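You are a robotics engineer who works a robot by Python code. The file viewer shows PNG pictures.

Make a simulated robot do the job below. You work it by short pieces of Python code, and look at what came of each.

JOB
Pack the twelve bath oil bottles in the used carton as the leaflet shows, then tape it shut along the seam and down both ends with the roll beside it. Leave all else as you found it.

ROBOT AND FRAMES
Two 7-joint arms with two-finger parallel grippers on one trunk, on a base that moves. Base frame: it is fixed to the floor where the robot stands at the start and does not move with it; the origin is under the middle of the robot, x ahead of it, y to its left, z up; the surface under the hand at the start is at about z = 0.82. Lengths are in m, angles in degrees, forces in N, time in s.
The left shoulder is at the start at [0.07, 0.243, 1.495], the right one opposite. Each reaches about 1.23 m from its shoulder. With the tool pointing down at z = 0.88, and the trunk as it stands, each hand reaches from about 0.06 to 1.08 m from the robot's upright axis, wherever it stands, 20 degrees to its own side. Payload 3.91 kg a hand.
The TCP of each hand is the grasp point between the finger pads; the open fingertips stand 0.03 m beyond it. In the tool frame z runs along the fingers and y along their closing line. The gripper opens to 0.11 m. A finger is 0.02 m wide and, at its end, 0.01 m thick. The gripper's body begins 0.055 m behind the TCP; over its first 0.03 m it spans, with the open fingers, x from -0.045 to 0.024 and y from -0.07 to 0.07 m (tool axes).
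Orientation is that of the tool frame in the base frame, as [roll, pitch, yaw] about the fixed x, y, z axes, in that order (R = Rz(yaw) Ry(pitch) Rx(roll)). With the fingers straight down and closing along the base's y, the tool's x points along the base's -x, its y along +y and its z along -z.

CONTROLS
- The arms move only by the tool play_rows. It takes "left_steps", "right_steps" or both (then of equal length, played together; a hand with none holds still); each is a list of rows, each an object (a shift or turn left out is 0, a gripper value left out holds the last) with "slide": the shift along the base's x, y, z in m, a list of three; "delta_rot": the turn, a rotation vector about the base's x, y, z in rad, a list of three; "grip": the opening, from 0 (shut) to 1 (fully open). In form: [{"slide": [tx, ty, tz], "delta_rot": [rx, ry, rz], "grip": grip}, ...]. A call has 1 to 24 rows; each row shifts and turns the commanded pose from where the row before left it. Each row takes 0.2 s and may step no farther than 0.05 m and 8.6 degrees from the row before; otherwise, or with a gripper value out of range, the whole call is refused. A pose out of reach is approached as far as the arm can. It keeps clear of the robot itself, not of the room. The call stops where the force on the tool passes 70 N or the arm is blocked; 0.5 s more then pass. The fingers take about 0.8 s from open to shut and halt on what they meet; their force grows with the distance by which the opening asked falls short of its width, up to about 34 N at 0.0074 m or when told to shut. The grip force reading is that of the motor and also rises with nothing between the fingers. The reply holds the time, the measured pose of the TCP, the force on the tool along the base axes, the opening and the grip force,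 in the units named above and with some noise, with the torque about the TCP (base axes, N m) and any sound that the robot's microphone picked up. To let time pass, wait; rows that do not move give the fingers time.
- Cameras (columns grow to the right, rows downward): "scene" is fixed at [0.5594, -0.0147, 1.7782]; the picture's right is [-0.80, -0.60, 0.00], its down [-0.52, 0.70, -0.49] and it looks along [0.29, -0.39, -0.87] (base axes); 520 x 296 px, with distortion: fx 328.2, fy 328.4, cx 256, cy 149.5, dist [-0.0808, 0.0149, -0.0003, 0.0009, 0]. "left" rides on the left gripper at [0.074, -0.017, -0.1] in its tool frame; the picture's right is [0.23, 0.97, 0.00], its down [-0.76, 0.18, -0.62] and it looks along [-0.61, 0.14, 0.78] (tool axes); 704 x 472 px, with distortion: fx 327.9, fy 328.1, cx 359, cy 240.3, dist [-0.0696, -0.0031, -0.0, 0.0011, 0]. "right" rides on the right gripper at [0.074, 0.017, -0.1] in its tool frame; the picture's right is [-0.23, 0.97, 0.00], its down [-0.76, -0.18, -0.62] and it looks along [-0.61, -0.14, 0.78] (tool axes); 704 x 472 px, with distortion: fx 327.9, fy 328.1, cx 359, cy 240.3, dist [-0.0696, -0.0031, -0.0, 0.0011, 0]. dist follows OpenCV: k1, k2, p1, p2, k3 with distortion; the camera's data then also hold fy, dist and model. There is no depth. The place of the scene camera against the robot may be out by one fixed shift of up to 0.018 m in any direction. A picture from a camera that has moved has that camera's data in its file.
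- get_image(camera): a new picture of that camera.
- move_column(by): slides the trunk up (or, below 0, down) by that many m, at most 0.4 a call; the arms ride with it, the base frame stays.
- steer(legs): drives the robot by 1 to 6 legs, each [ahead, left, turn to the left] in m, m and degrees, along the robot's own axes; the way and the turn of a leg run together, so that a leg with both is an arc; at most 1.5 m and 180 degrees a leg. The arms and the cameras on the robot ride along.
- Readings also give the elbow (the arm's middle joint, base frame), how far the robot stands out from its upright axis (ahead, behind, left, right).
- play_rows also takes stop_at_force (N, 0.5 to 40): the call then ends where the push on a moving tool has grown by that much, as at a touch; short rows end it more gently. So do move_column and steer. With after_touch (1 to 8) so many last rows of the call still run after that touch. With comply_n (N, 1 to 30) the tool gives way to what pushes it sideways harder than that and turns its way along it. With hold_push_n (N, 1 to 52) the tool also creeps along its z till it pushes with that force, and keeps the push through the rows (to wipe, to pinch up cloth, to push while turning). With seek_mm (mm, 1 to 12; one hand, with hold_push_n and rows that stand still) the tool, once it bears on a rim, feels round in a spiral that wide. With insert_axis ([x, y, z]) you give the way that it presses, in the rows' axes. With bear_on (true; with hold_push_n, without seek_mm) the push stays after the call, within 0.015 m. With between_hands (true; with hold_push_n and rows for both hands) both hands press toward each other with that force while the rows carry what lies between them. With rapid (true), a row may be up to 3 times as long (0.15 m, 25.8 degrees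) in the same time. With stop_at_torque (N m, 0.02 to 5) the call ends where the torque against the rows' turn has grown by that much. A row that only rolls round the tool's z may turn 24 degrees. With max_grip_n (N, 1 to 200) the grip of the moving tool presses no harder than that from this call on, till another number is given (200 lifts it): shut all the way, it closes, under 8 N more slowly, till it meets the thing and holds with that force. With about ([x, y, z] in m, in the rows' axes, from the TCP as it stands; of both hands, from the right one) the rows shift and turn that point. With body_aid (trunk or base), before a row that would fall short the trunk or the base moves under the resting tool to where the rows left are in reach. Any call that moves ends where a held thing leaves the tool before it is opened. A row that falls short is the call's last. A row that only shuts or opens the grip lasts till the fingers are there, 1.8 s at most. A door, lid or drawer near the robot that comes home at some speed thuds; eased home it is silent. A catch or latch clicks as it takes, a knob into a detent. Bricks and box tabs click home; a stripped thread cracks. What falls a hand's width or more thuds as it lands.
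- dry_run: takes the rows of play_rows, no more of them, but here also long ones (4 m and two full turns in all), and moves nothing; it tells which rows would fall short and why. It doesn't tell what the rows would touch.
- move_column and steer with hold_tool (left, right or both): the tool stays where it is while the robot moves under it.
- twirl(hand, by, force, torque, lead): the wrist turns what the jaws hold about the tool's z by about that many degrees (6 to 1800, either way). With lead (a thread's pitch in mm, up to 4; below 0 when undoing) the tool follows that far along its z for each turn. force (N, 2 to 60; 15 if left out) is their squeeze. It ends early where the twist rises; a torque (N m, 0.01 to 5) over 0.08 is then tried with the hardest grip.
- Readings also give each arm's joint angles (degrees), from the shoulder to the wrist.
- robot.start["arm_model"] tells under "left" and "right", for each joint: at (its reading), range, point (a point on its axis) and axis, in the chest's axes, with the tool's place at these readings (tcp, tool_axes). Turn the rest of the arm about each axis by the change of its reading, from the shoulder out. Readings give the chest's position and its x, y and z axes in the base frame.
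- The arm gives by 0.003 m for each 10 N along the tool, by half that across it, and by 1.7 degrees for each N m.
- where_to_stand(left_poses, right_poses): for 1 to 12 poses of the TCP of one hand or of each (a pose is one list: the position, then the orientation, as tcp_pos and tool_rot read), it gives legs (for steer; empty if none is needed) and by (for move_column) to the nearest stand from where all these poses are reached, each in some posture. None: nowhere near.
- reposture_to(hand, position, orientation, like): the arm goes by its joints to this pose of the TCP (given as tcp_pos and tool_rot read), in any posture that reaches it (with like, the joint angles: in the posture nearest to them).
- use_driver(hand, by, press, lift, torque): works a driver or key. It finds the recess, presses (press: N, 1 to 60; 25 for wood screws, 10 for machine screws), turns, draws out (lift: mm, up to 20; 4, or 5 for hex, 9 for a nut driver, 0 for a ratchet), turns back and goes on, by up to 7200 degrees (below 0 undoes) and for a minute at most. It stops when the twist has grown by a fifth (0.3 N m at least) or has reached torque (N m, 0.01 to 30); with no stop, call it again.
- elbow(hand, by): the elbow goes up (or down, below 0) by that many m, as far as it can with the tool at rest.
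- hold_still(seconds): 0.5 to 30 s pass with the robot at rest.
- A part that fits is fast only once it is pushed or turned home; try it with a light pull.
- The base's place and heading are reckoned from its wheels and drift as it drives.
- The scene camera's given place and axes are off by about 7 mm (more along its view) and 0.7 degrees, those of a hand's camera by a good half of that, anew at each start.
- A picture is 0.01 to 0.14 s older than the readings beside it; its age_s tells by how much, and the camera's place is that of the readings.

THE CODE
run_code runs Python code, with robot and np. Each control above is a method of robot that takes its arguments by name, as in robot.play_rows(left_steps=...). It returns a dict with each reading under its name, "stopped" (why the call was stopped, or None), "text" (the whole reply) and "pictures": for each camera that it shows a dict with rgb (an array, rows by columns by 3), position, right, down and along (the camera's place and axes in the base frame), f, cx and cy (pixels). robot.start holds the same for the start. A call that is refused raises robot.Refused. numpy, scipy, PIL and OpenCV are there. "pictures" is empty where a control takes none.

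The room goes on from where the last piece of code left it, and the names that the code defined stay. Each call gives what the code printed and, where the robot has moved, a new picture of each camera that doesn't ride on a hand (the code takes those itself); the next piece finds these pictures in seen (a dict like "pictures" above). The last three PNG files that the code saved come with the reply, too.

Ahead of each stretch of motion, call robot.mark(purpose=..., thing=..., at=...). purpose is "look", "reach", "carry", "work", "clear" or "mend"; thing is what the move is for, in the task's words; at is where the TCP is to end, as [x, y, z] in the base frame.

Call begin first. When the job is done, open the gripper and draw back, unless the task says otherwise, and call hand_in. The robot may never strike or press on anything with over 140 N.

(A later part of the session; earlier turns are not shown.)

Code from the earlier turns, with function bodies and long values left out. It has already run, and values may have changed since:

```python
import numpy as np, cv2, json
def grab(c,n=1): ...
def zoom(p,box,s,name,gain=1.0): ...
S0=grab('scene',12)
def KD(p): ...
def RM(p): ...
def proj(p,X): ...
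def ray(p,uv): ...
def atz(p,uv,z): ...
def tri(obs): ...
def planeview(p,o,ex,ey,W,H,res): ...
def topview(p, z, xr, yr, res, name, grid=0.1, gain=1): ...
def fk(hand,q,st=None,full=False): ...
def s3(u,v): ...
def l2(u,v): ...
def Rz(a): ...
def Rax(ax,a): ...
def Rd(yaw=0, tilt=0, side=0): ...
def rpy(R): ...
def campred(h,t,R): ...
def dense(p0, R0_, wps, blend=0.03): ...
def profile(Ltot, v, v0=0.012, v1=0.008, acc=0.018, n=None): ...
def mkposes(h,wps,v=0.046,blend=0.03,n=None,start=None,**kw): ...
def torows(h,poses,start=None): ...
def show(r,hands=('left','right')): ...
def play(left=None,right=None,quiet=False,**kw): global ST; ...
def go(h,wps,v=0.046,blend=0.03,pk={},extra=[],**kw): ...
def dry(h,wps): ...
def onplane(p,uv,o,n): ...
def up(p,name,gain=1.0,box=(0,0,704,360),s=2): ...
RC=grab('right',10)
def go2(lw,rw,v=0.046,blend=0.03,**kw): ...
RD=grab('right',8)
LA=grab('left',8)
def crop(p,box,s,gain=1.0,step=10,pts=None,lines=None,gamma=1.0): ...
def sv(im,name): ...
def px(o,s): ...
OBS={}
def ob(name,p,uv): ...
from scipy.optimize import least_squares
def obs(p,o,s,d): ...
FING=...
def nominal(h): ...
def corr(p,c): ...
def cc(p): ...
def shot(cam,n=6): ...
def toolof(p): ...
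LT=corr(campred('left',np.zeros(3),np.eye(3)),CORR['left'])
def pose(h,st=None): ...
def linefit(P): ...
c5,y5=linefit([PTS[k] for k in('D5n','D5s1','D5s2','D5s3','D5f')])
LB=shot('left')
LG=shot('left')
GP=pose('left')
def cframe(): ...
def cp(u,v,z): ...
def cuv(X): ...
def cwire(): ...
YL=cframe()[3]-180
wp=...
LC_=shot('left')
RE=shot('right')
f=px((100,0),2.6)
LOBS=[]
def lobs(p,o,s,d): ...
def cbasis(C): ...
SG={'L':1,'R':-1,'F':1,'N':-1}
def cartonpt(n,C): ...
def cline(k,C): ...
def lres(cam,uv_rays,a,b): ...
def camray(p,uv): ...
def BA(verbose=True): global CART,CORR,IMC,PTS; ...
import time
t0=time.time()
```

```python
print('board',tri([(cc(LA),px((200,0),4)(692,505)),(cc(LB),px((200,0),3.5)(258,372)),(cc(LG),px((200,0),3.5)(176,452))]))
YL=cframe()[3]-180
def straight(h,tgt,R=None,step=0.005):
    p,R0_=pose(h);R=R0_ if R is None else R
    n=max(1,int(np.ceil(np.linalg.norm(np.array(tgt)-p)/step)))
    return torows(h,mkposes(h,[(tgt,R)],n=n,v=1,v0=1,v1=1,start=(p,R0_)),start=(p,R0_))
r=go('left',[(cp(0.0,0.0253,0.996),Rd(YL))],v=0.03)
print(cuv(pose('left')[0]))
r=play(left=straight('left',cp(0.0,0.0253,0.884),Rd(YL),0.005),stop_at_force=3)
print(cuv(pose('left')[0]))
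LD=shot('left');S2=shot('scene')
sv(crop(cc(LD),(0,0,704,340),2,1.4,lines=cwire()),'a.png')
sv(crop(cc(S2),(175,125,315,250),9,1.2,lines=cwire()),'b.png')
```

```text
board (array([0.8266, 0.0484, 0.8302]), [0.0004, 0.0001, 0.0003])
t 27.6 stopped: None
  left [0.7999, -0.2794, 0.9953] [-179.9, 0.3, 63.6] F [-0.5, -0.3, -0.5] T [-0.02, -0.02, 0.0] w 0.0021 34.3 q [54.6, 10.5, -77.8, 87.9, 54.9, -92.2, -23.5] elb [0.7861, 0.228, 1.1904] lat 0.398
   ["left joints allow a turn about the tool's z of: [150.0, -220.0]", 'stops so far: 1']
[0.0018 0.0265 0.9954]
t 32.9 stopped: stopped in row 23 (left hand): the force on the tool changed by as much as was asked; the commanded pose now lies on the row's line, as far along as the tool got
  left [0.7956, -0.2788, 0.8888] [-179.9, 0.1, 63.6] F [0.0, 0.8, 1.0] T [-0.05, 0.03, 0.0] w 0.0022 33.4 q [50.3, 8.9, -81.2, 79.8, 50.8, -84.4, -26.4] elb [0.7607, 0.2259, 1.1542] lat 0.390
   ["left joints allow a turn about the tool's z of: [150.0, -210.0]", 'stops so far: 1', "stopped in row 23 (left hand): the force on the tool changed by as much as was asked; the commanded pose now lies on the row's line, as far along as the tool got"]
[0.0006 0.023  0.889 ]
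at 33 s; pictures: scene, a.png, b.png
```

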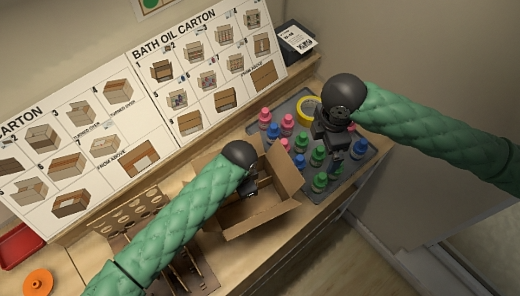

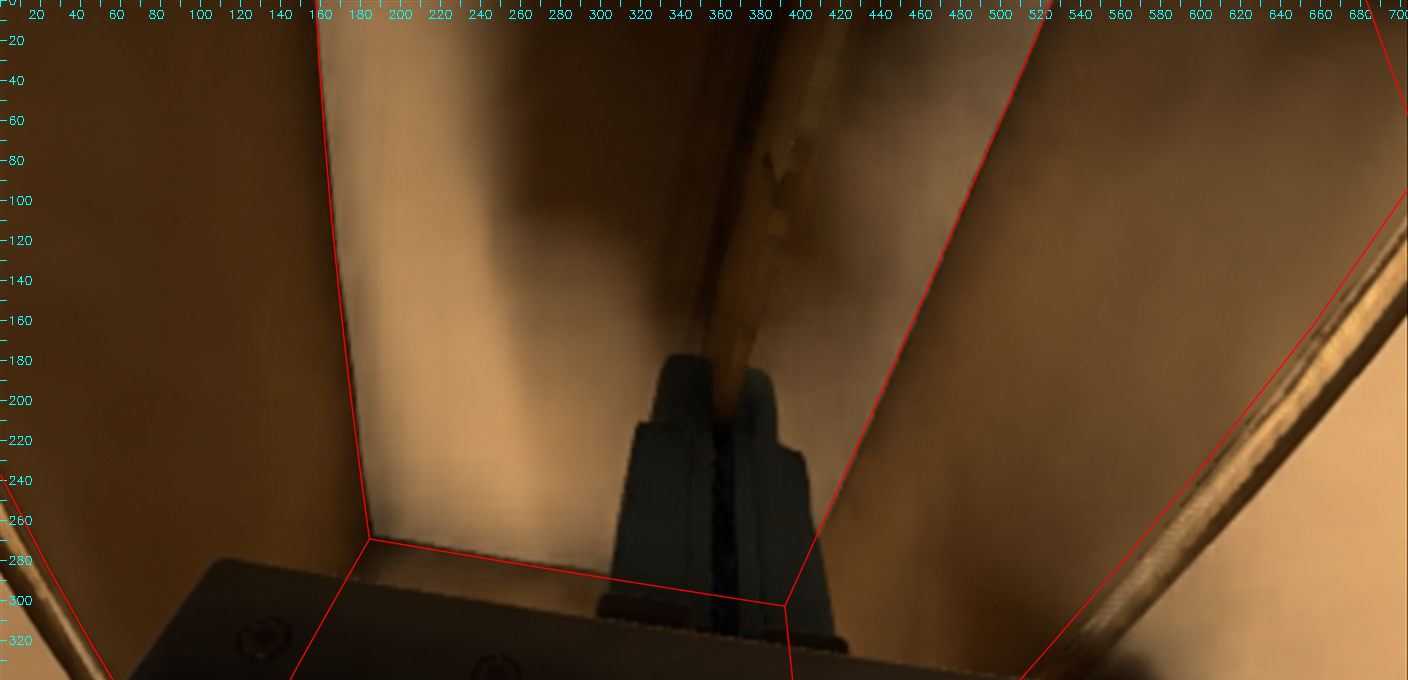

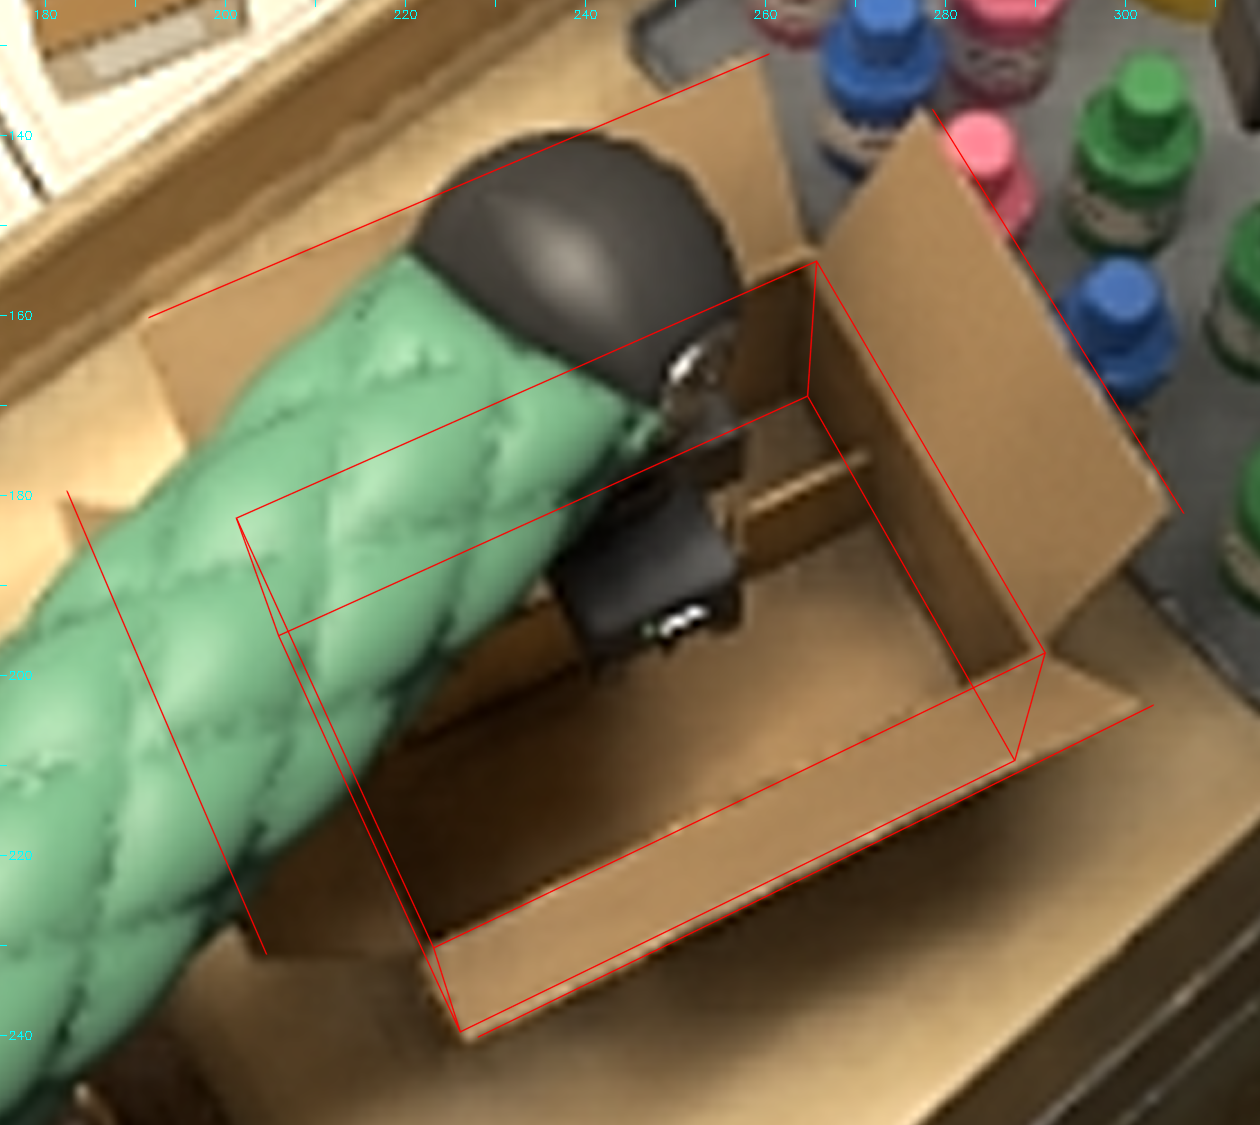

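```python
from scipy.ndimage import map_coordinates, gaussian_filter
def gray(p,sg=0.6): return gaussian_filter(np.log(p['avg'].sum(2)+8),sg)
def edgescan(p,A,B,D,n=15,rng=0.005,pol=1,G=None):
    # for points along A-B, look along the 3D direction D for the strongest step; returns offsets (m), strengths, pixels
    G=gray(p) if G is None else G; out=[]
    A=np.array(A,float);B=np.array(B,float);D=np.array(D,float);E=(B-A)/np.linalg.norm(B-A)
    s=np.arange(-rng,rng+1e-9,0.0001)
    for f in np.linspace(0,1,n):
        X=A+f*(B-A);v=0
        for k in(-0.0015,0,0.0015):
            uv=proj(p,X+k*E+s[:,None]*D); v=v+map_coordinates(G,[uv[:,1],uv[:,0]],order=1,mode='nearest')/3
        if uv.min()<1 or uv[:,0].max()>G.shape[1]-2 or uv[:,1].max()>G.shape[0]-2: continue
        g=gaussian_filter(np.gradient(v),4)*pol;i=np.argmax(g)
        out.append([f,s[i],g[i]*10,*proj(p,X+s[i]*D)[0]])
    return np.array(out)
q=cc(LD);o,U,Vv,_=cframe();ZF=0.8275
for nm,A,B,D in [('near',cp(0.06,-0.0745,ZF),cp(-0.09,-0.0745,ZF),Vv),('far',cp(0.07,0.0745,ZF),cp(-0.05,0.0745,ZF),-Vv),('right',cp(-0.1,-0.065,ZF),cp(-0.1,0.0,ZF),U)]:
    e=edgescan(q,A,B,D,n=10);print(nm,(e[:,1]*1000).round(1),e[:,2].round(2))
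print(cuv(toolof(LD)[0]),rpy(toolof(LD)[1]))
def shift(pa,pb,uv,w=5,s=8):
    f=lambda p:cv2.resize(p['avg'][int(uv[1])-w-4:int(uv[1])+w+5,int(uv[0])-w-4:int(uv[0])+w+5].astype(np.float32),None,fx=s,fy=s,interpolation=cv2.INTER_CUBIC)
    a,b=f(pa),f(pb);m=cv2.matchTemplate(b,a[4*s:-4*s,4*s:-4*s],cv2.TM_CCOEFF_NORMED);_,mx,_,l=cv2.minMaxLoc(m)
    return np.array(l)/s-4,mx
for n in['citFR','citNR','cfNL','cfNR','cfRN','cfFR','cibFR']:
    X=cartonpt(n,CART);uv=proj(cc(S0),X)[0];d,mx=shift(S0,S2,uv);print(n,(cuv(atz(cc(S0),[uv+d],X[2])[0])-cuv(X))[:2]*1000,round(mx,2))
```

```text
near [0.7 1.3 1.3 1.4 2.1 2.2 1.6 1.8 2.1] [0.82 0.86 0.77 0.68 0.65 0.62 0.65 0.48 0.48]
far [ 0.3  0.6  0.5  0.2  0.   0.   0.   0.   0.  -0.2] [0.49 0.52 0.5  0.46 0.41 0.39 0.36 0.33 0.3  0.28]
right [2.8 3.  2.8 2.6 2.6 2.7 2.5 2.7 3.7 3.7] [0.4  0.31 0.35 0.3  0.32 0.29 0.32 0.3  0.29 0.28]
[0.0002 0.0234 0.8893] [-179.9219   -0.0693   63.7381]
citFR [2.3943 1.6488] 0.94
citNR [2.0627 1.8354] 0.83
cfNL [ 2.7871 -1.8873] 0.67
cfNR [-0.9898  1.6847] 0.9
cfRN [1.2903 2.1915] 0.98
cfFR [1.3582 1.1291] 0.92
cibFR [2.7745 2.3575] 0.93
at 33 s; pictures: none, as the robot has not moved
```

```python
for n in sorted(PTS):
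    if n[0]=='D':print(n,PTS[n])
def stripview(p,a,b,name=None,res=0.0002,zt=0.89,zb=0.825,gain=2.0):
    a=np.array(a);b=np.array(b);e=(b-a);e[2]=0;Ln=np.linalg.norm(e);e/=Ln;m=(a+b)/2
    W=int((Ln+0.02)/res);H=int((zt-zb)/res);o=np.r_[m[:2],zt]-e*(W*res/2)
    im=planeview(p,o,e,[0,0,-1],W,H,res);im=np.clip(im.astype(float)*gain,0,255).astype(np.uint8).copy()
    for k in np.arange(-0.1,0.1001,0.005):
        X=int(round(W/2+k/res));cv2.line(im,(X,H-1),(X,H-(14 if round(k*1000)%25==0 else 6)),(0,255,255),1)
    return im
ims=[stripview(cc(LB),PTS['D3n'],PTS['D3f']),stripview(cc(LG),PTS['D4n'],PTS['D4f']),stripview(cc(LA),PTS['D1n'],PTS['D1f']),stripview(cc(LA),PTS['D5n'],PTS['D5f'])]
Wm=max(i.shape[1] for i in ims)
sv(np.vstack([np.pad(i,((0,0),((Wm-i.shape[1])//2,Wm-i.shape[1]-(Wm-i.shape[1])//2),(0,0))) for i in ims]),'a.png');print(Wm/2)
```

```text
D1f [ 0.875  -0.0762  0.8843]
D1n [ 0.7341 -0.0304  0.8842]
D2f [ 0.9283 -0.0186  0.8842]
D2n [0.735  0.0196 0.8842]
D2s1 [0.7821 0.0105 0.8842]
D2s2 [0.8318 0.0007 0.8842]
D2s3 [ 0.8819 -0.0097  0.884 ]
D3f [0.8754 0.0075 0.8843]
D3n [0.7345 0.0536 0.8842]
D4f [0.9706 0.0191 0.8843]
D4n [0.8265 0.0483 0.8843]
D5f [0.9435 0.065  0.8844]
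D5n [0.7588 0.1295 0.8842]
D5s1 [0.8042 0.1128 0.8842]
D5s2 [0.8527 0.0969 0.8843]
D5s3 [0.8994 0.0805 0.8837]
539.0
at 33 s; pictures: a.png
```

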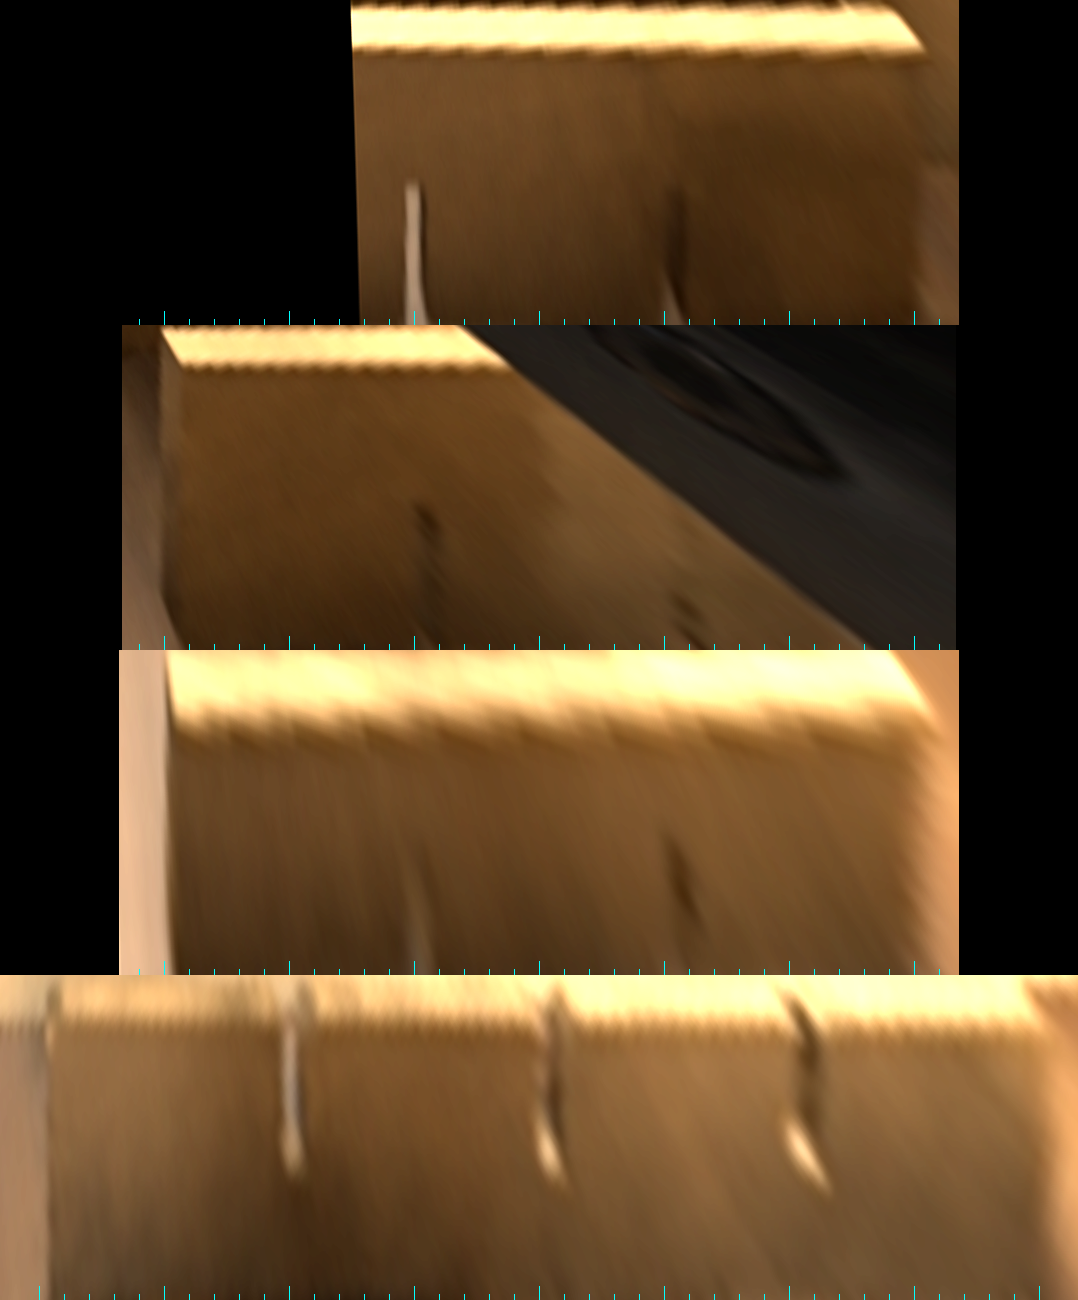

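```python
def cmove(du,dv,dyaw):
    global CART
    X=cp(du,dv,0);CART=CART.copy();CART[:2]=X[:2];CART[2]+=np.radians(dyaw)
cmove(0.002,0.0007,0.4);YL=cframe()[3]-180
p,R=pose('left');print(cuv(p))
ps=[(p+[0,0,0.0015],R,None),(cp(0.0,0.0253,p[2]+0.0015),Rd(YL),None),(cp(0.0,0.0253,p[2]),Rd(YL),None)]
r=play(left=torows('left',ps,start=(p,R)))
print(cuv(pose('left')[0]),rpy(pose('left')[1]),YL+180)
LE=shot('left')
def flooredges(p,L=[('near',0.06,-0.09),('far',0.07,-0.05),('right',-0.065,0.0)],n=10):
    q=cc(p);o,U,Vv,_=cframe();G=gray(q)
    for nm,a,b in L:
        if nm=='near':e=edgescan(q,cp(a,-0.0745,ZF),cp(b,-0.0745,ZF),Vv,n=n,G=G)
        if nm=='far':e=edgescan(q,cp(a,0.0745,ZF),cp(b,0.0745,ZF),-Vv,n=n,G=G)
        if nm=='right':e=edgescan(q,cp(-0.1,a,ZF),cp(-0.1,b,ZF),U,n=n,G=G)
        if nm=='left':e=edgescan(q,cp(0.1,a,ZF),cp(0.1,b,ZF),-U,n=n,G=G)
        if len(e):print(nm,'inward mm',(e[:,1]*1000).round(1),e[:,2].round(2))
flooredges(LE);print(cuv(toolof(LE)[0]))
```

```text
[-0.0016  0.0223  0.889 ]
t 34.0 stopped: None
  left [0.7995, -0.28, 0.8897] [-179.8, -0.3, 64.3] F [-0.5, 0.3, -0.4] T [0.01, -0.01, -0.05] w 0.0023 33.9 q [50.4, 8.9, -81.1, 79.6, 50.8, -84.6, -26.2] elb [0.7597, 0.2226, 1.1567] lat 0.386
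   ["left joints allow a turn about the tool's z of: [150.0, -210.0]", 'stops so far: 1']
[0.0001 0.0255 0.8898] [-179.8833   -0.2814   64.2875] 64.21628870181507
near inward mm [0.2 0.6 0.5 0.7 1.1 1.1 0.4 0.6 0.9] [0.83 0.83 0.72 0.75 0.65 0.71 0.6  0.55 0.6 ]
far inward mm [0.8 1.2 1.1 0.7 0.7 0.7 0.7 0.8 0.9 0.9] [0.57 0.55 0.52 0.44 0.44 0.41 0.34 0.37 0.31 0.26]
right inward mm [3.6 4.  3.3 3.6 3.3 3.2 2.9 3.6 3.8 3.7] [0.39 0.32 0.28 0.3  0.3  0.31 0.29 0.34 0.31 0.29]
[0.0007 0.0252 0.8899]
at 34 s; pictures: scene
```

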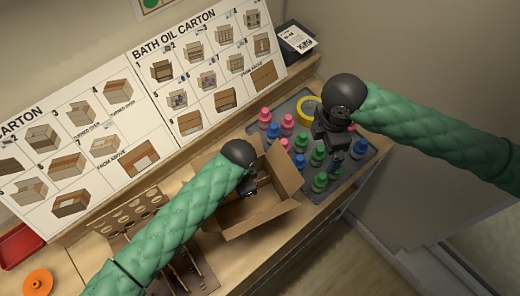

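```python
robot.mark(purpose='clear',thing='first long divider strip',at=list(cp(0,0.0253,1.03)))
r=play(left=[{'slide':[0,0,-0.001]},{'grip':0.012/0.11}])
LF=shot('left');p,R=pose('left');print(cuv(p))
r=go('left',[([p[0],p[1],0.94],R),(cp(0.01,0.015,1.035),R)],v=0.04,pk=dict(v0=0.008,acc=0.012))
LH=shot('left');S3=shot('scene')
cmove(0.001,0,0)
sv(crop(cc(LF),(0,0,704,340),2,1.6,lines=cwire()),'a.png')
sv(crop(cc(LH),(120,0,560,330),3,1.6,lines=cwire(),pts=[cp(u,0.0253,0.882) for u in(0.0505,0,-0.0505,-0.0985)]),'b.png')
```

```text
t 34.6 stopped: None
  left [0.7993, -0.2804, 0.8887] [-179.9, -0.3, 64.0] F [-0.3, 0.0, 1.2] T [0.03, -0.01, -0.02] w 0.0122 0.0 q [50.4, 8.8, -81.1, 79.4, 50.8, -84.6, -26.3] elb [0.7603, 0.2196, 1.1586] lat 0.384
   ["left joints allow a turn about the tool's z of: [150.0, -210.0]", 'stops so far: 1']
[-0.0009  0.0255  0.8882]
t 36.8 stopped: None
  left [0.794, -0.266, 1.0358] [179.9, -0.2, 64.2] F [-0.6, 1.1, -0.1] T [0.0, 0.02, 0.01] w 0.0122 0.1 q [55.9, 12.1, -76.6, 92.6, 56.3, -95.8, -20.9] elb [0.797, 0.2411, 1.2016] lat 0.413
   ["left joints allow a turn about the tool's z of: [160.0, -220.0]", 'stops so far: 1']
at 37 s; pictures: scene, a.png, b.png
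```

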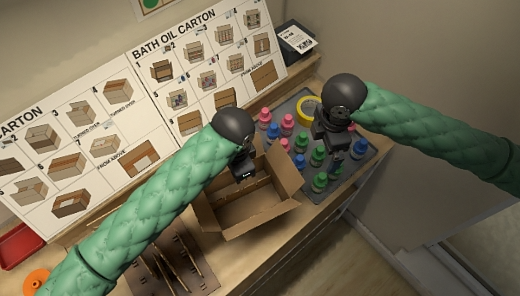

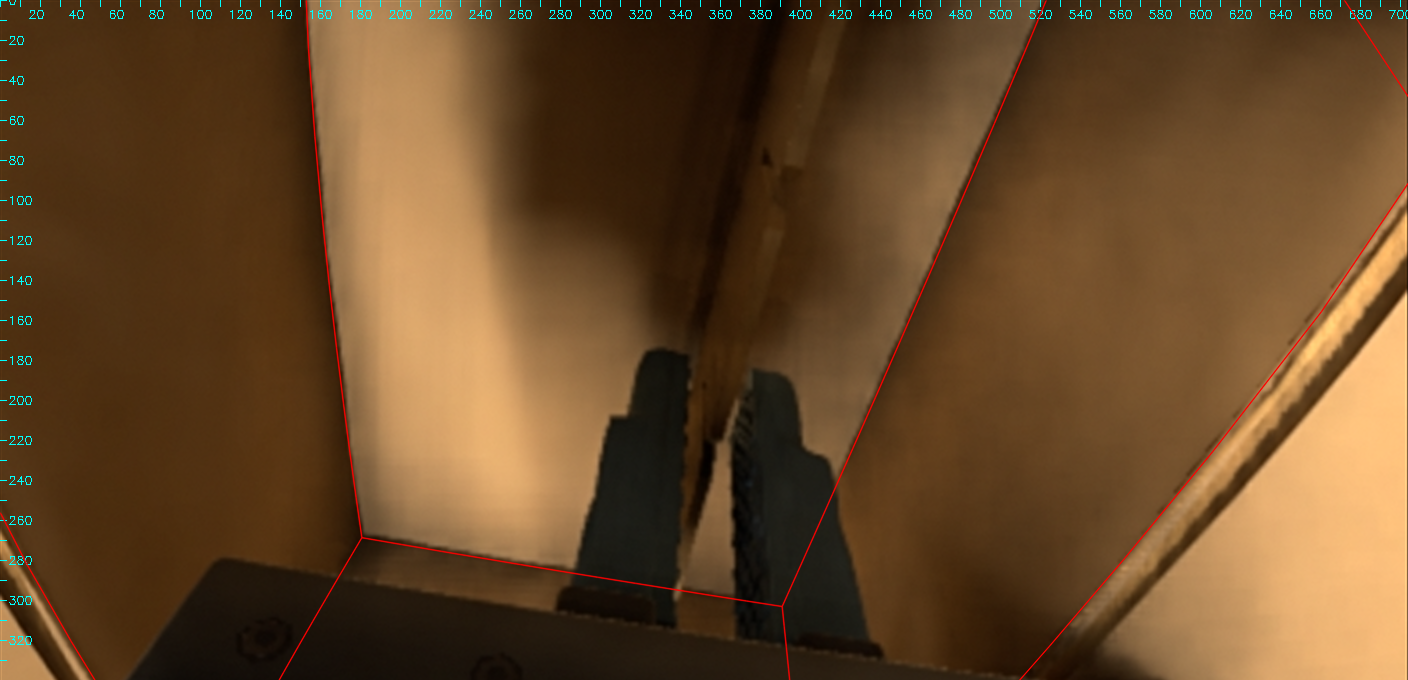

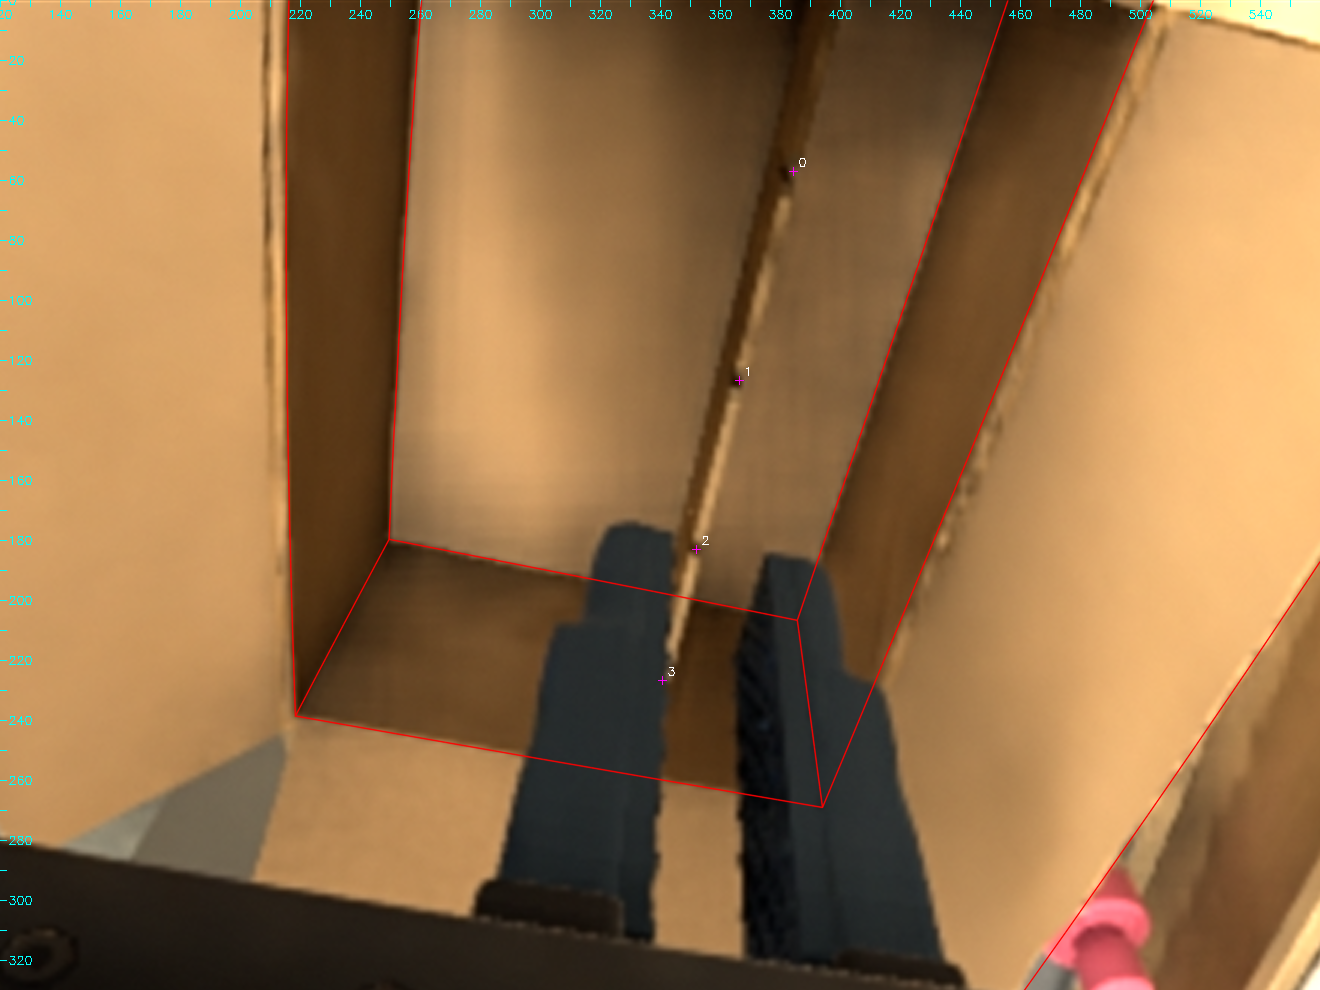

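```python
c2,y2=linefit([PTS[k] for k in('D2n','D2s1','D2s2','D2s3','D2f')]);print(c2,y2)
robot.mark(purpose='reach',thing='second long divider strip',at=[c2[0],c2[1],0.89])
r=go('left',[(cp(0.06,0.01,1.06),Rd(YL+12)),([0.83,-0.04,1.05],Rd(y2-15)),([c2[0],c2[1],0.98],Rd(y2)),([c2[0],c2[1],0.928],Rd(y2))],blend=0.04)
LI=shot('left');S4=shot('scene');print(toolof(LI)[0])
def toolpts(p,X):
    t,R=toolof(p);return np.array(X)@R.T+t
sv(crop(cc(LI),(200,0,560,320),3.5,1.3,pts=[PTS[k] for k in('D2n','D2s1','D2s2','D2s3','D2f','D4n','D4f','D3f','D1f')]),'a.png')
sv(crop(cc(S4),(175,125,315,250),9,1.2,lines=cwire(),pts=[cp(u,0.0253,0.882) for u in(0.0985,0.0505,0,-0.0505,-0.0985)]),'b.png')
```

```text
[0.8318 0.0005] -11.223386701928211
t 40.7 stopped: None
  left [0.8318, 0.0013, 0.9272] [179.8, 0.0, 168.7] F [-0.2, -0.7, -0.4] T [0.02, 0.0, -0.04] w 0.0122 0.1 q [32.7, 33.9, -59.5, 106.5, 44.5, -94.1, 66.7] elb [0.693, 0.4898, 1.1112] lat 0.632
   ["left joints allow a turn about the tool's z of: [260.0, -150.0]", 'stops so far: 1']
[0.8326 0.0002 0.9274]
at 41 s; pictures: scene, a.png, b.png
```

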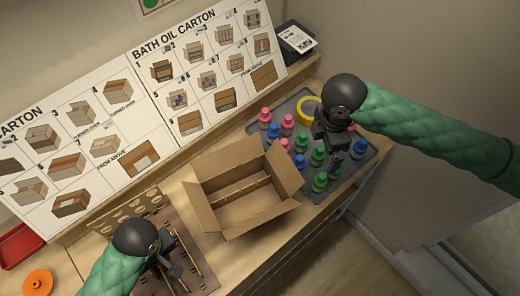

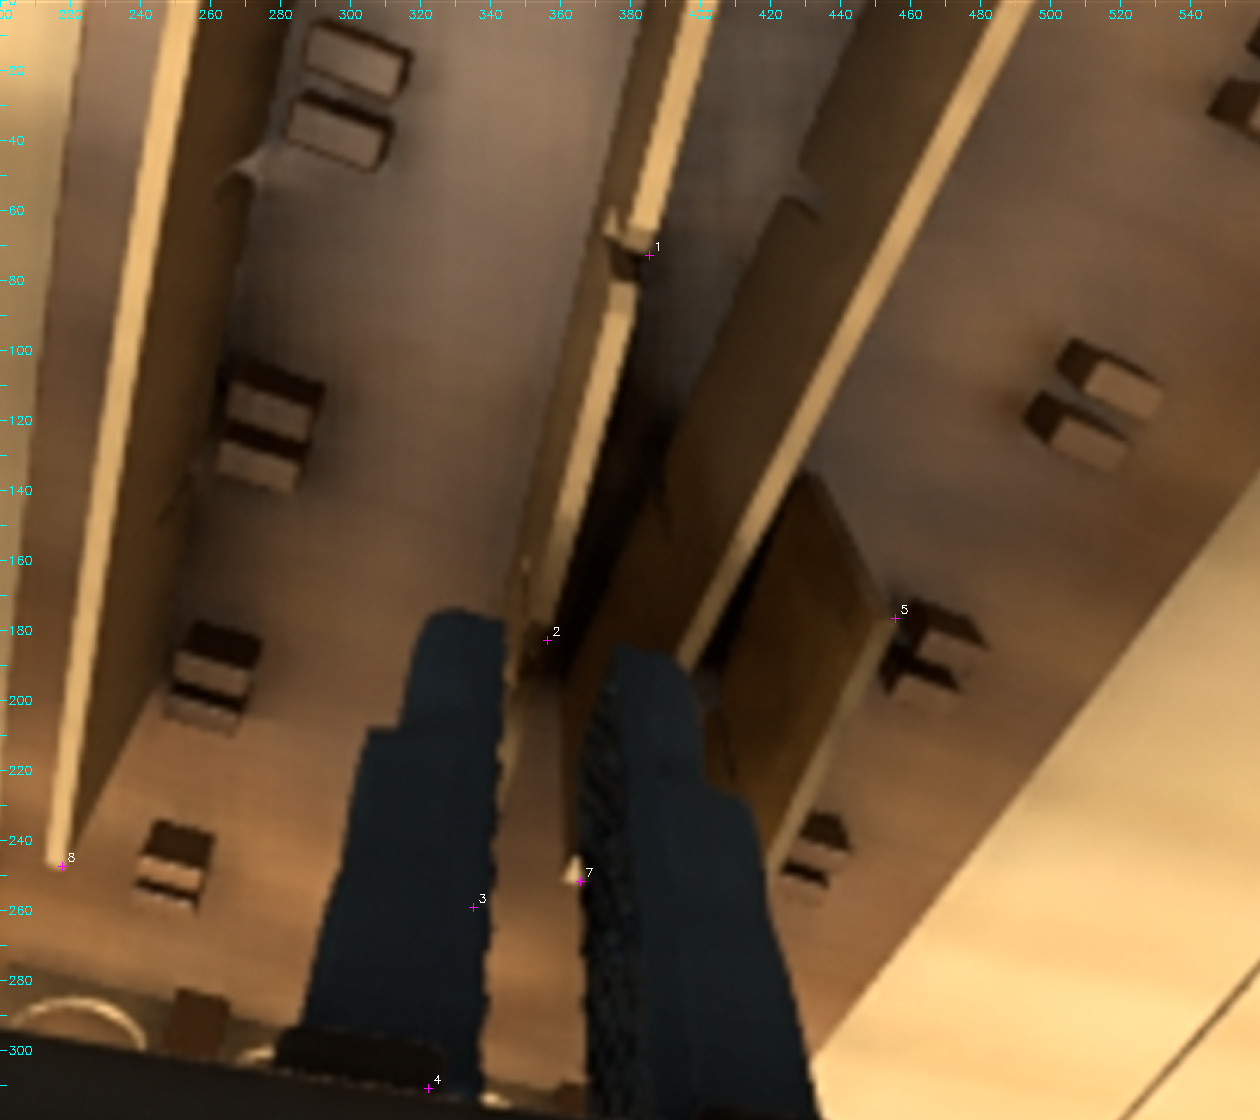

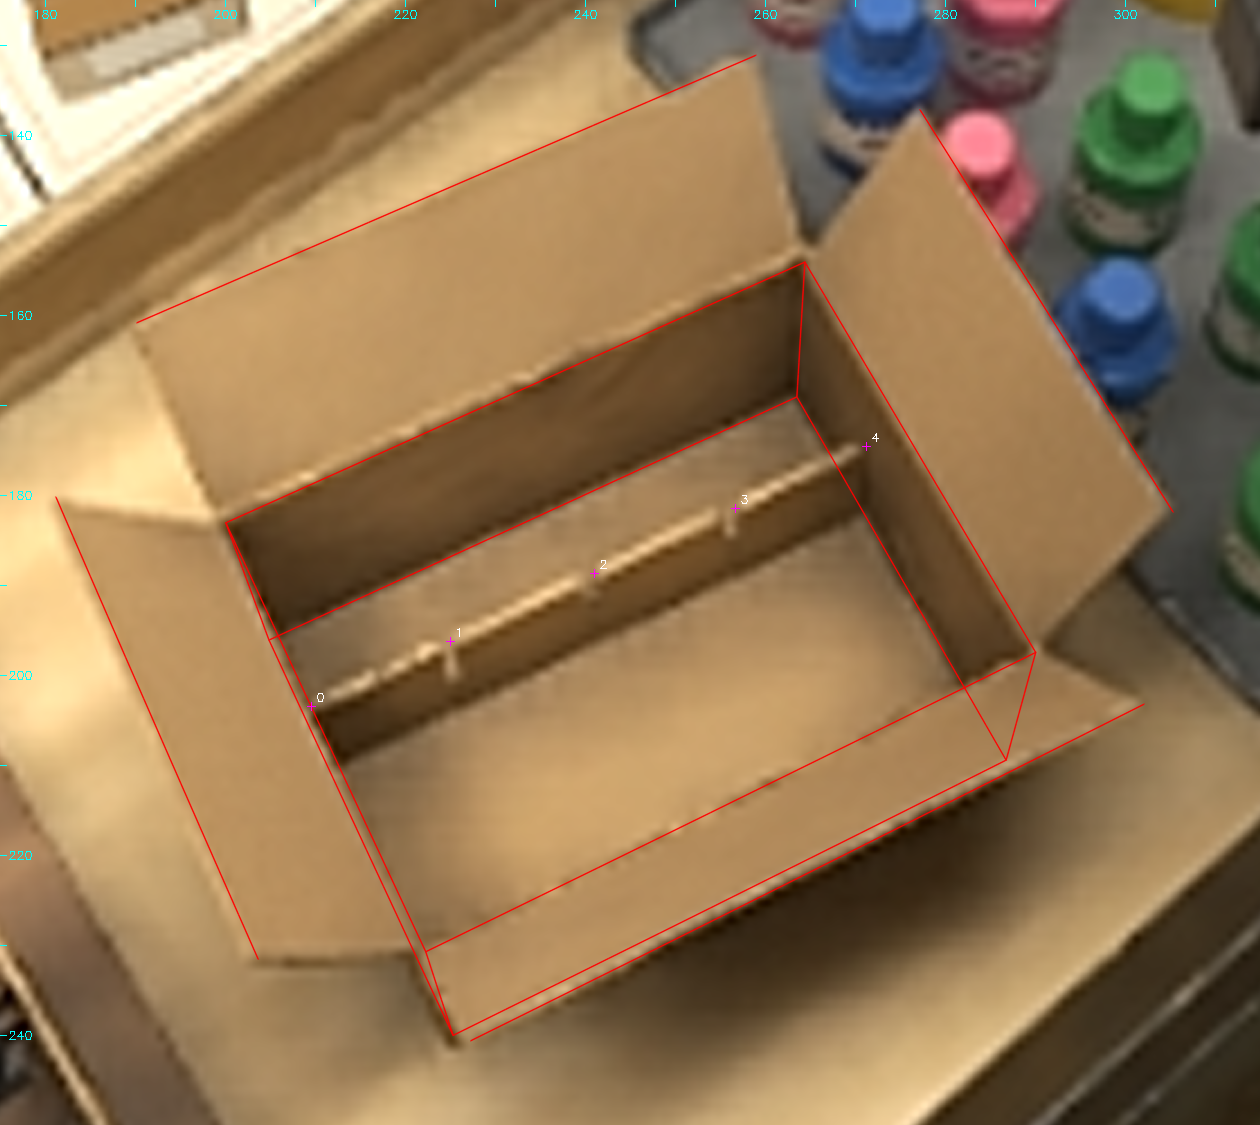

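```python
f=px((200,0),3.5);q=cc(LI)
P2=atz(q,[f(697,5),f(643,225),f(621,316),f(570,515)],0.8842);P3_=atz(q,[f(1015,5),f(690,655),f(571,882)],0.8842)
t,R=toolof(LI);print((P2-t)@R,(P3_-t)@R)
c,yy=linefit(P2);print(yy,linefit(P3_))
e=np.array([np.cos(np.radians(-11.2)),np.sin(np.radians(-11.2)),0]);ctr=(P2[1]+P2[2])/2+0.0505*e;print(ctr)
```

```text
[[ 0.0761 -0.0017  0.0431]
 [ 0.0544 -0.0013  0.0431]
 [ 0.0444 -0.0011  0.0432]
 [ 0.0192 -0.001   0.0432]] [[ 0.0846  0.0302  0.0432]
 [ 0.0032  0.0202  0.0432]
 [-0.0411  0.0141  0.0432]]
-10.46503414620288 (array([0.8216, 0.0244]), np.float64(-18.403631685353503))
[ 0.8335 -0.0011  0.8842]
at 41 s; pictures: none, as the robot has not moved
```

```python
r=go('left',[([0.8331,-0.0008,0.915],Rd(-11.0),0.009),([0.8331,-0.0008,0.890],Rd(-11.0))],v=0.012,pk=dict(v0=0.006,acc=0.006,v1=0.005),extra=[{'grip':0.0}])
LJ=shot('left');GP=pose('left');print(GP[0])
sv(crop(cc(LJ),(200,0,560,320),3.5,1.3,pts=[PTS[k] for k in('D2n','D2s1','D2s2','D2s3','D2f','D4n','D4f','D3f','D1f')]),'a.png')
```

```text
t 42.5 stopped: None
  left [0.8324, 0.0001, 0.8897] [179.9, 0.2, 169.1] F [-0.8, 0.0, 0.1] T [-0.01, -0.04, 0.01] w 0.0027 34.0 q [31.7, 33.3, -60.8, 103.3, 42.8, -90.6, 66.1] elb [0.6861, 0.4856, 1.1034] lat 0.626
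   ["left joints allow a turn about the tool's z of: [260.0, -150.0]", 'stops so far: 1']
[0.8331 0.0004 0.8903]
at 43 s; pictures: scene, a.png
```

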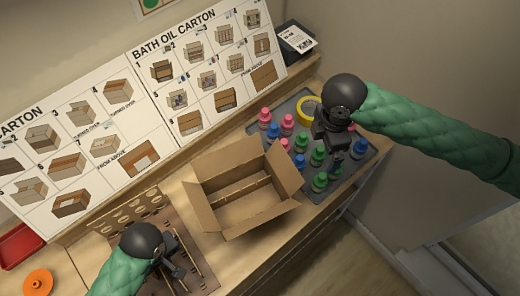

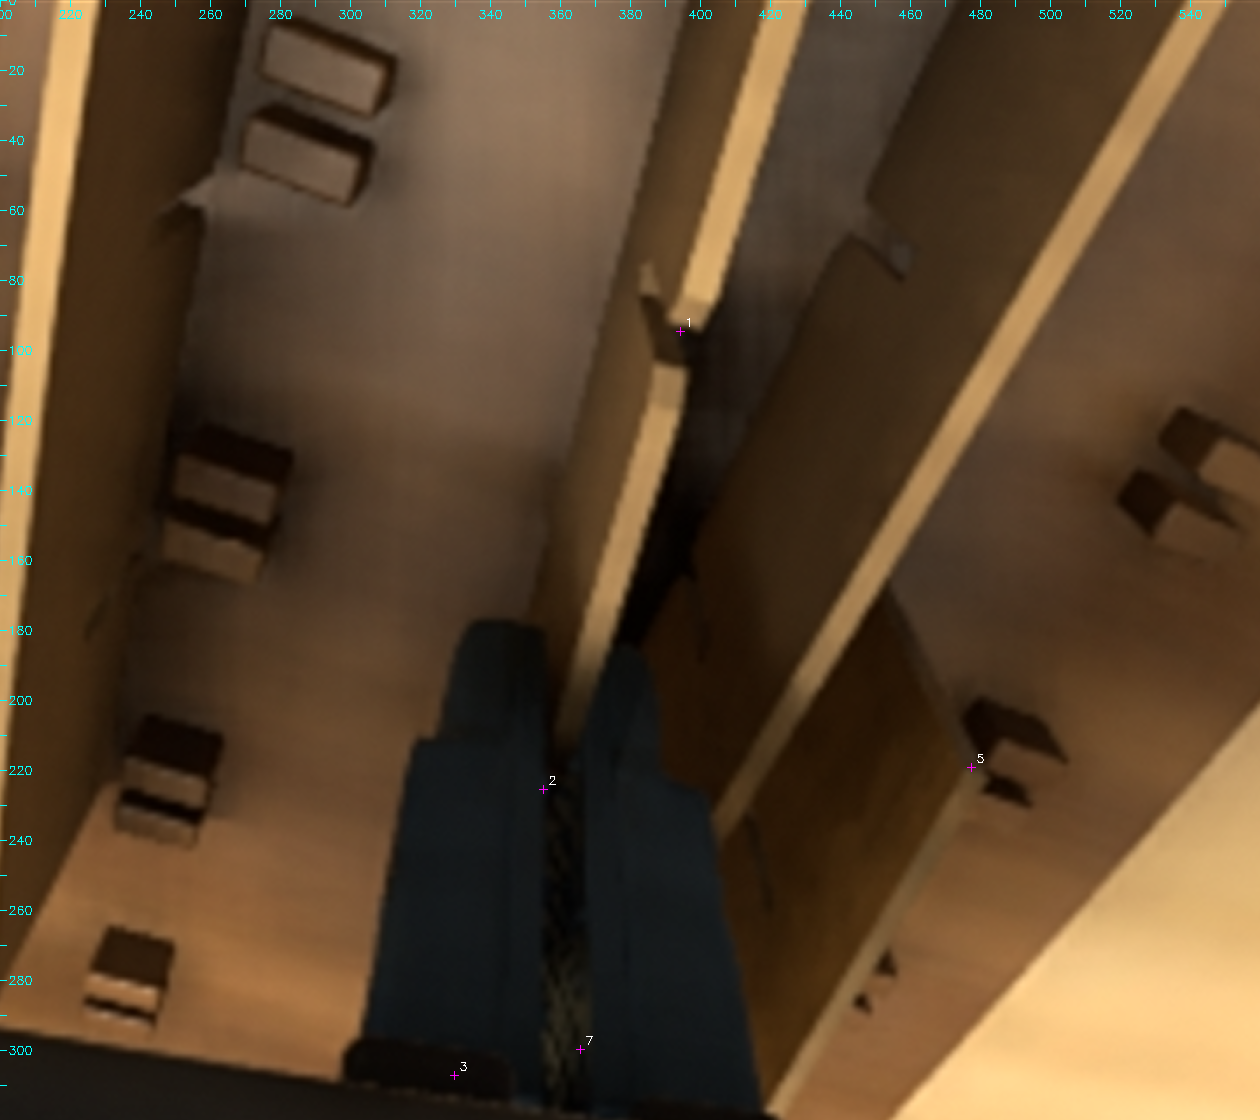

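```python
robot.mark(purpose='carry',thing='second long divider strip',at=list(cp(0,-0.0253,0.888)))
wp=[([0.8331,0.0004,0.99],Rd(-11)),([0.82,-0.03,1.075],Rd(-35)),(cp(0.03,-0.0253,1.08),Rd(YL+6)),(cp(-0.001,-0.0253,1.055),Rd(YL)),(cp(-0.001,-0.0253,1.0),Rd(YL))]
r=go('left',wp,blend=0.04)
LK=shot('left');print(cuv(toolof(LK)[0]),cuv(pose('left')[0]))
flooredges(LK,[('near',0.06,-0.09),('far',0.07,-0.05),('right',0.03,0.07),('right',-0.07,-0.06)])
sv(crop(cc(LK),(150,0,590,330),3,1.6,lines=cwire(),pts=[cp(u,0.0253,0.882) for u in(0.0505,0,-0.0505,-0.0985)]+list(toolpts(LK,[[0.05,0,0.0065],[0.075,0,0.0065]]))),'a.png')
```

```text
t 47.0 stopped: None
  left [0.7531, -0.2576, 0.9996] [-179.9, -0.2, 64.0] F [-0.5, -0.3, -0.3] T [0.0, 0.0, 0.03] w 0.0027 34.1 q [54.5, 12.5, -80.7, 94.8, 55.2, -93.0, -17.4] elb [0.7891, 0.2465, 1.1871] lat 0.416
   ["left joints allow a turn about the tool's z of: [160.0, -220.0]", 'stops so far: 1']
[-0.0033 -0.0258  0.9995] [-0.0025 -0.0257  0.9995]
near inward mm [-1.7 -1.3 -1.  -1.7 -1.3 -1.1 -1.3 -1.5 -1.4] [0.31 0.31 0.32 0.42 0.38 0.36 0.33 0.3  0.31]
far inward mm [1.5 1.7 1.7 1.6 1.5 1.4 1.2 1.3 1.4 1.1] [0.4  0.36 0.34 0.37 0.33 0.31 0.32 0.32 0.28 0.26]
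right inward mm [-5.  -5.  -5.  -1.3 -1.8 -1.2 -0.9 -1.1 -0.5 -1.5] [0.04 0.04 0.02 0.04 0.19 0.21 0.18 0.21 0.27 0.28]
right inward mm [-1.  -1.2 -1.1 -1.  -0.8 -0.6 -0.4 -0.3 -0.2 -0.3] [0.26 0.28 0.31 0.34 0.36 0.37 0.35 0.32 0.29 0.26]
at 47 s; pictures: scene, a.png
```

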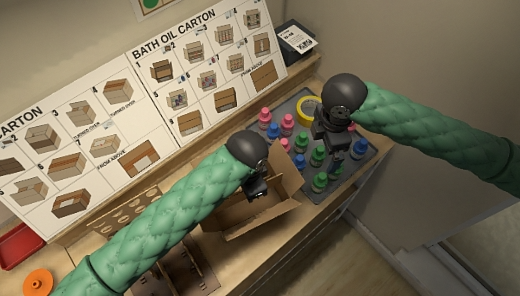

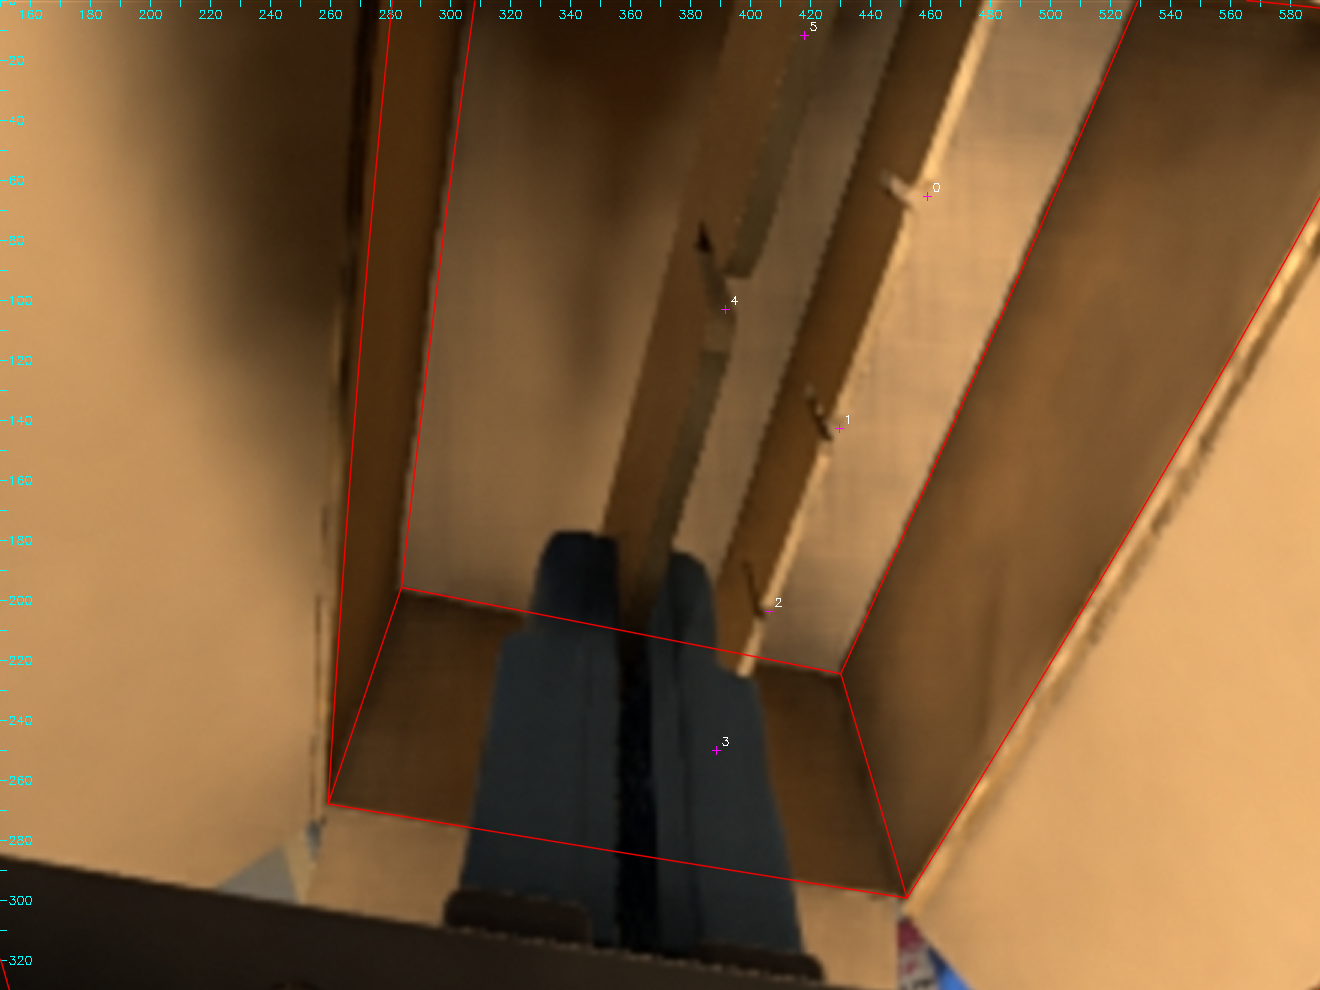

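```python
r=play(left=straight('left',cp(-0.0027,-0.0255,0.884),Rd(YL),0.005),stop_at_force=3)
LL=shot('left');S5=shot('scene');print(cuv(toolof(LL)[0]),cuv(pose('left')[0]),rpy(toolof(LL)[1]))
flooredges(LL,[('near',0.06,-0.0),('right',0.03,0.07),('right',-0.07,-0.06),('far',0.06,-0.09)])
sv(crop(cc(LL),(200,0,704,330),2.7,2.2,lines=cwire(),pts=[cp(u,0.0253,0.882) for u in(0.0505,0,-0.0505,-0.0985)]+list(toolpts(LL,[[0.05,0,0.0065],[0.075,0,0.0065]]))),'a.png')
for n in['citFR','citNR','cfNL','cfNR','cfRN','cfFR','cibFR']:
    X=cartonpt(n,CART);uv=proj(cc(S0),X)[0];d,mx=shift(S4,S5,uv);print(n,(cuv(atz(cc(S0),[uv+d],X[2])[0])-cuv(X))[:2]*1000,round(mx,2))
```

```text
t 52.5 stopped: stopped in row 24 (left hand): the force on the tool changed by as much as was asked; the commanded pose now lies on the row's line, as far along as the tool got
  left [0.7543, -0.2577, 0.8886] [-179.9, -0.1, 64.0] F [-0.4, 1.3, -0.2] T [-0.07, 0.0, 0.0] w 0.0027 33.6 q [50.0, 11.2, -84.2, 86.2, 50.7, -84.7, -20.9] elb [0.763, 0.244, 1.1556] lat 0.408
   ["left joints allow a turn about the tool's z of: [160.0, -210.0]", 'stops so far: 1', "stopped in row 24 (left hand): the force on the tool changed by as much as was asked; the commanded pose now lies on the row's line, as far along as the tool got"]
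[-0.0018 -0.0243  0.8879] [-0.0015 -0.0244  0.8882] [-179.8727   -0.0706   64.1814]
near inward mm [ 2.6  2.4  2.5  2.7  3.2  3.1  3.   0.3  0.1 -0.3] [0.16 0.16 0.16 0.22 0.22 0.24 0.18 0.29 0.54 0.54]
right inward mm [ 5.   5.   5.  -1.3  5.  -2.5 -1.5  4.1  2.7  2.4] [0.02 0.02 0.04 0.12 0.04 0.11 0.01 0.05 0.3  0.28]
right inward mm [3.  3.1 2.9 2.8 2.8 2.9 3.  3.1 3.2 3. ] [0.38 0.35 0.33 0.34 0.37 0.39 0.39 0.38 0.35 0.32]
far inward mm [2.3 2.5 2.1 2.4 2.1 2.1 2.3 2.4 2.5 2.5] [0.61 0.57 0.47 0.49 0.42 0.41 0.36 0.36 0.41 0.34]
citFR [ 0.1901 -0.3614] 0.99
citNR [ 0.1777 -0.3104] 0.97
cfNL [ 0.4771 -1.7252] 0.53
cfNR [0.7174 0.0029] 0.99
cfRN [ 0.4627 -0.1509] 1.0
cfFR [ 0. -0.] 0.99
cibFR [ 0.9105 16.1948] 0.39
at 53 s; pictures: scene, a.png
```

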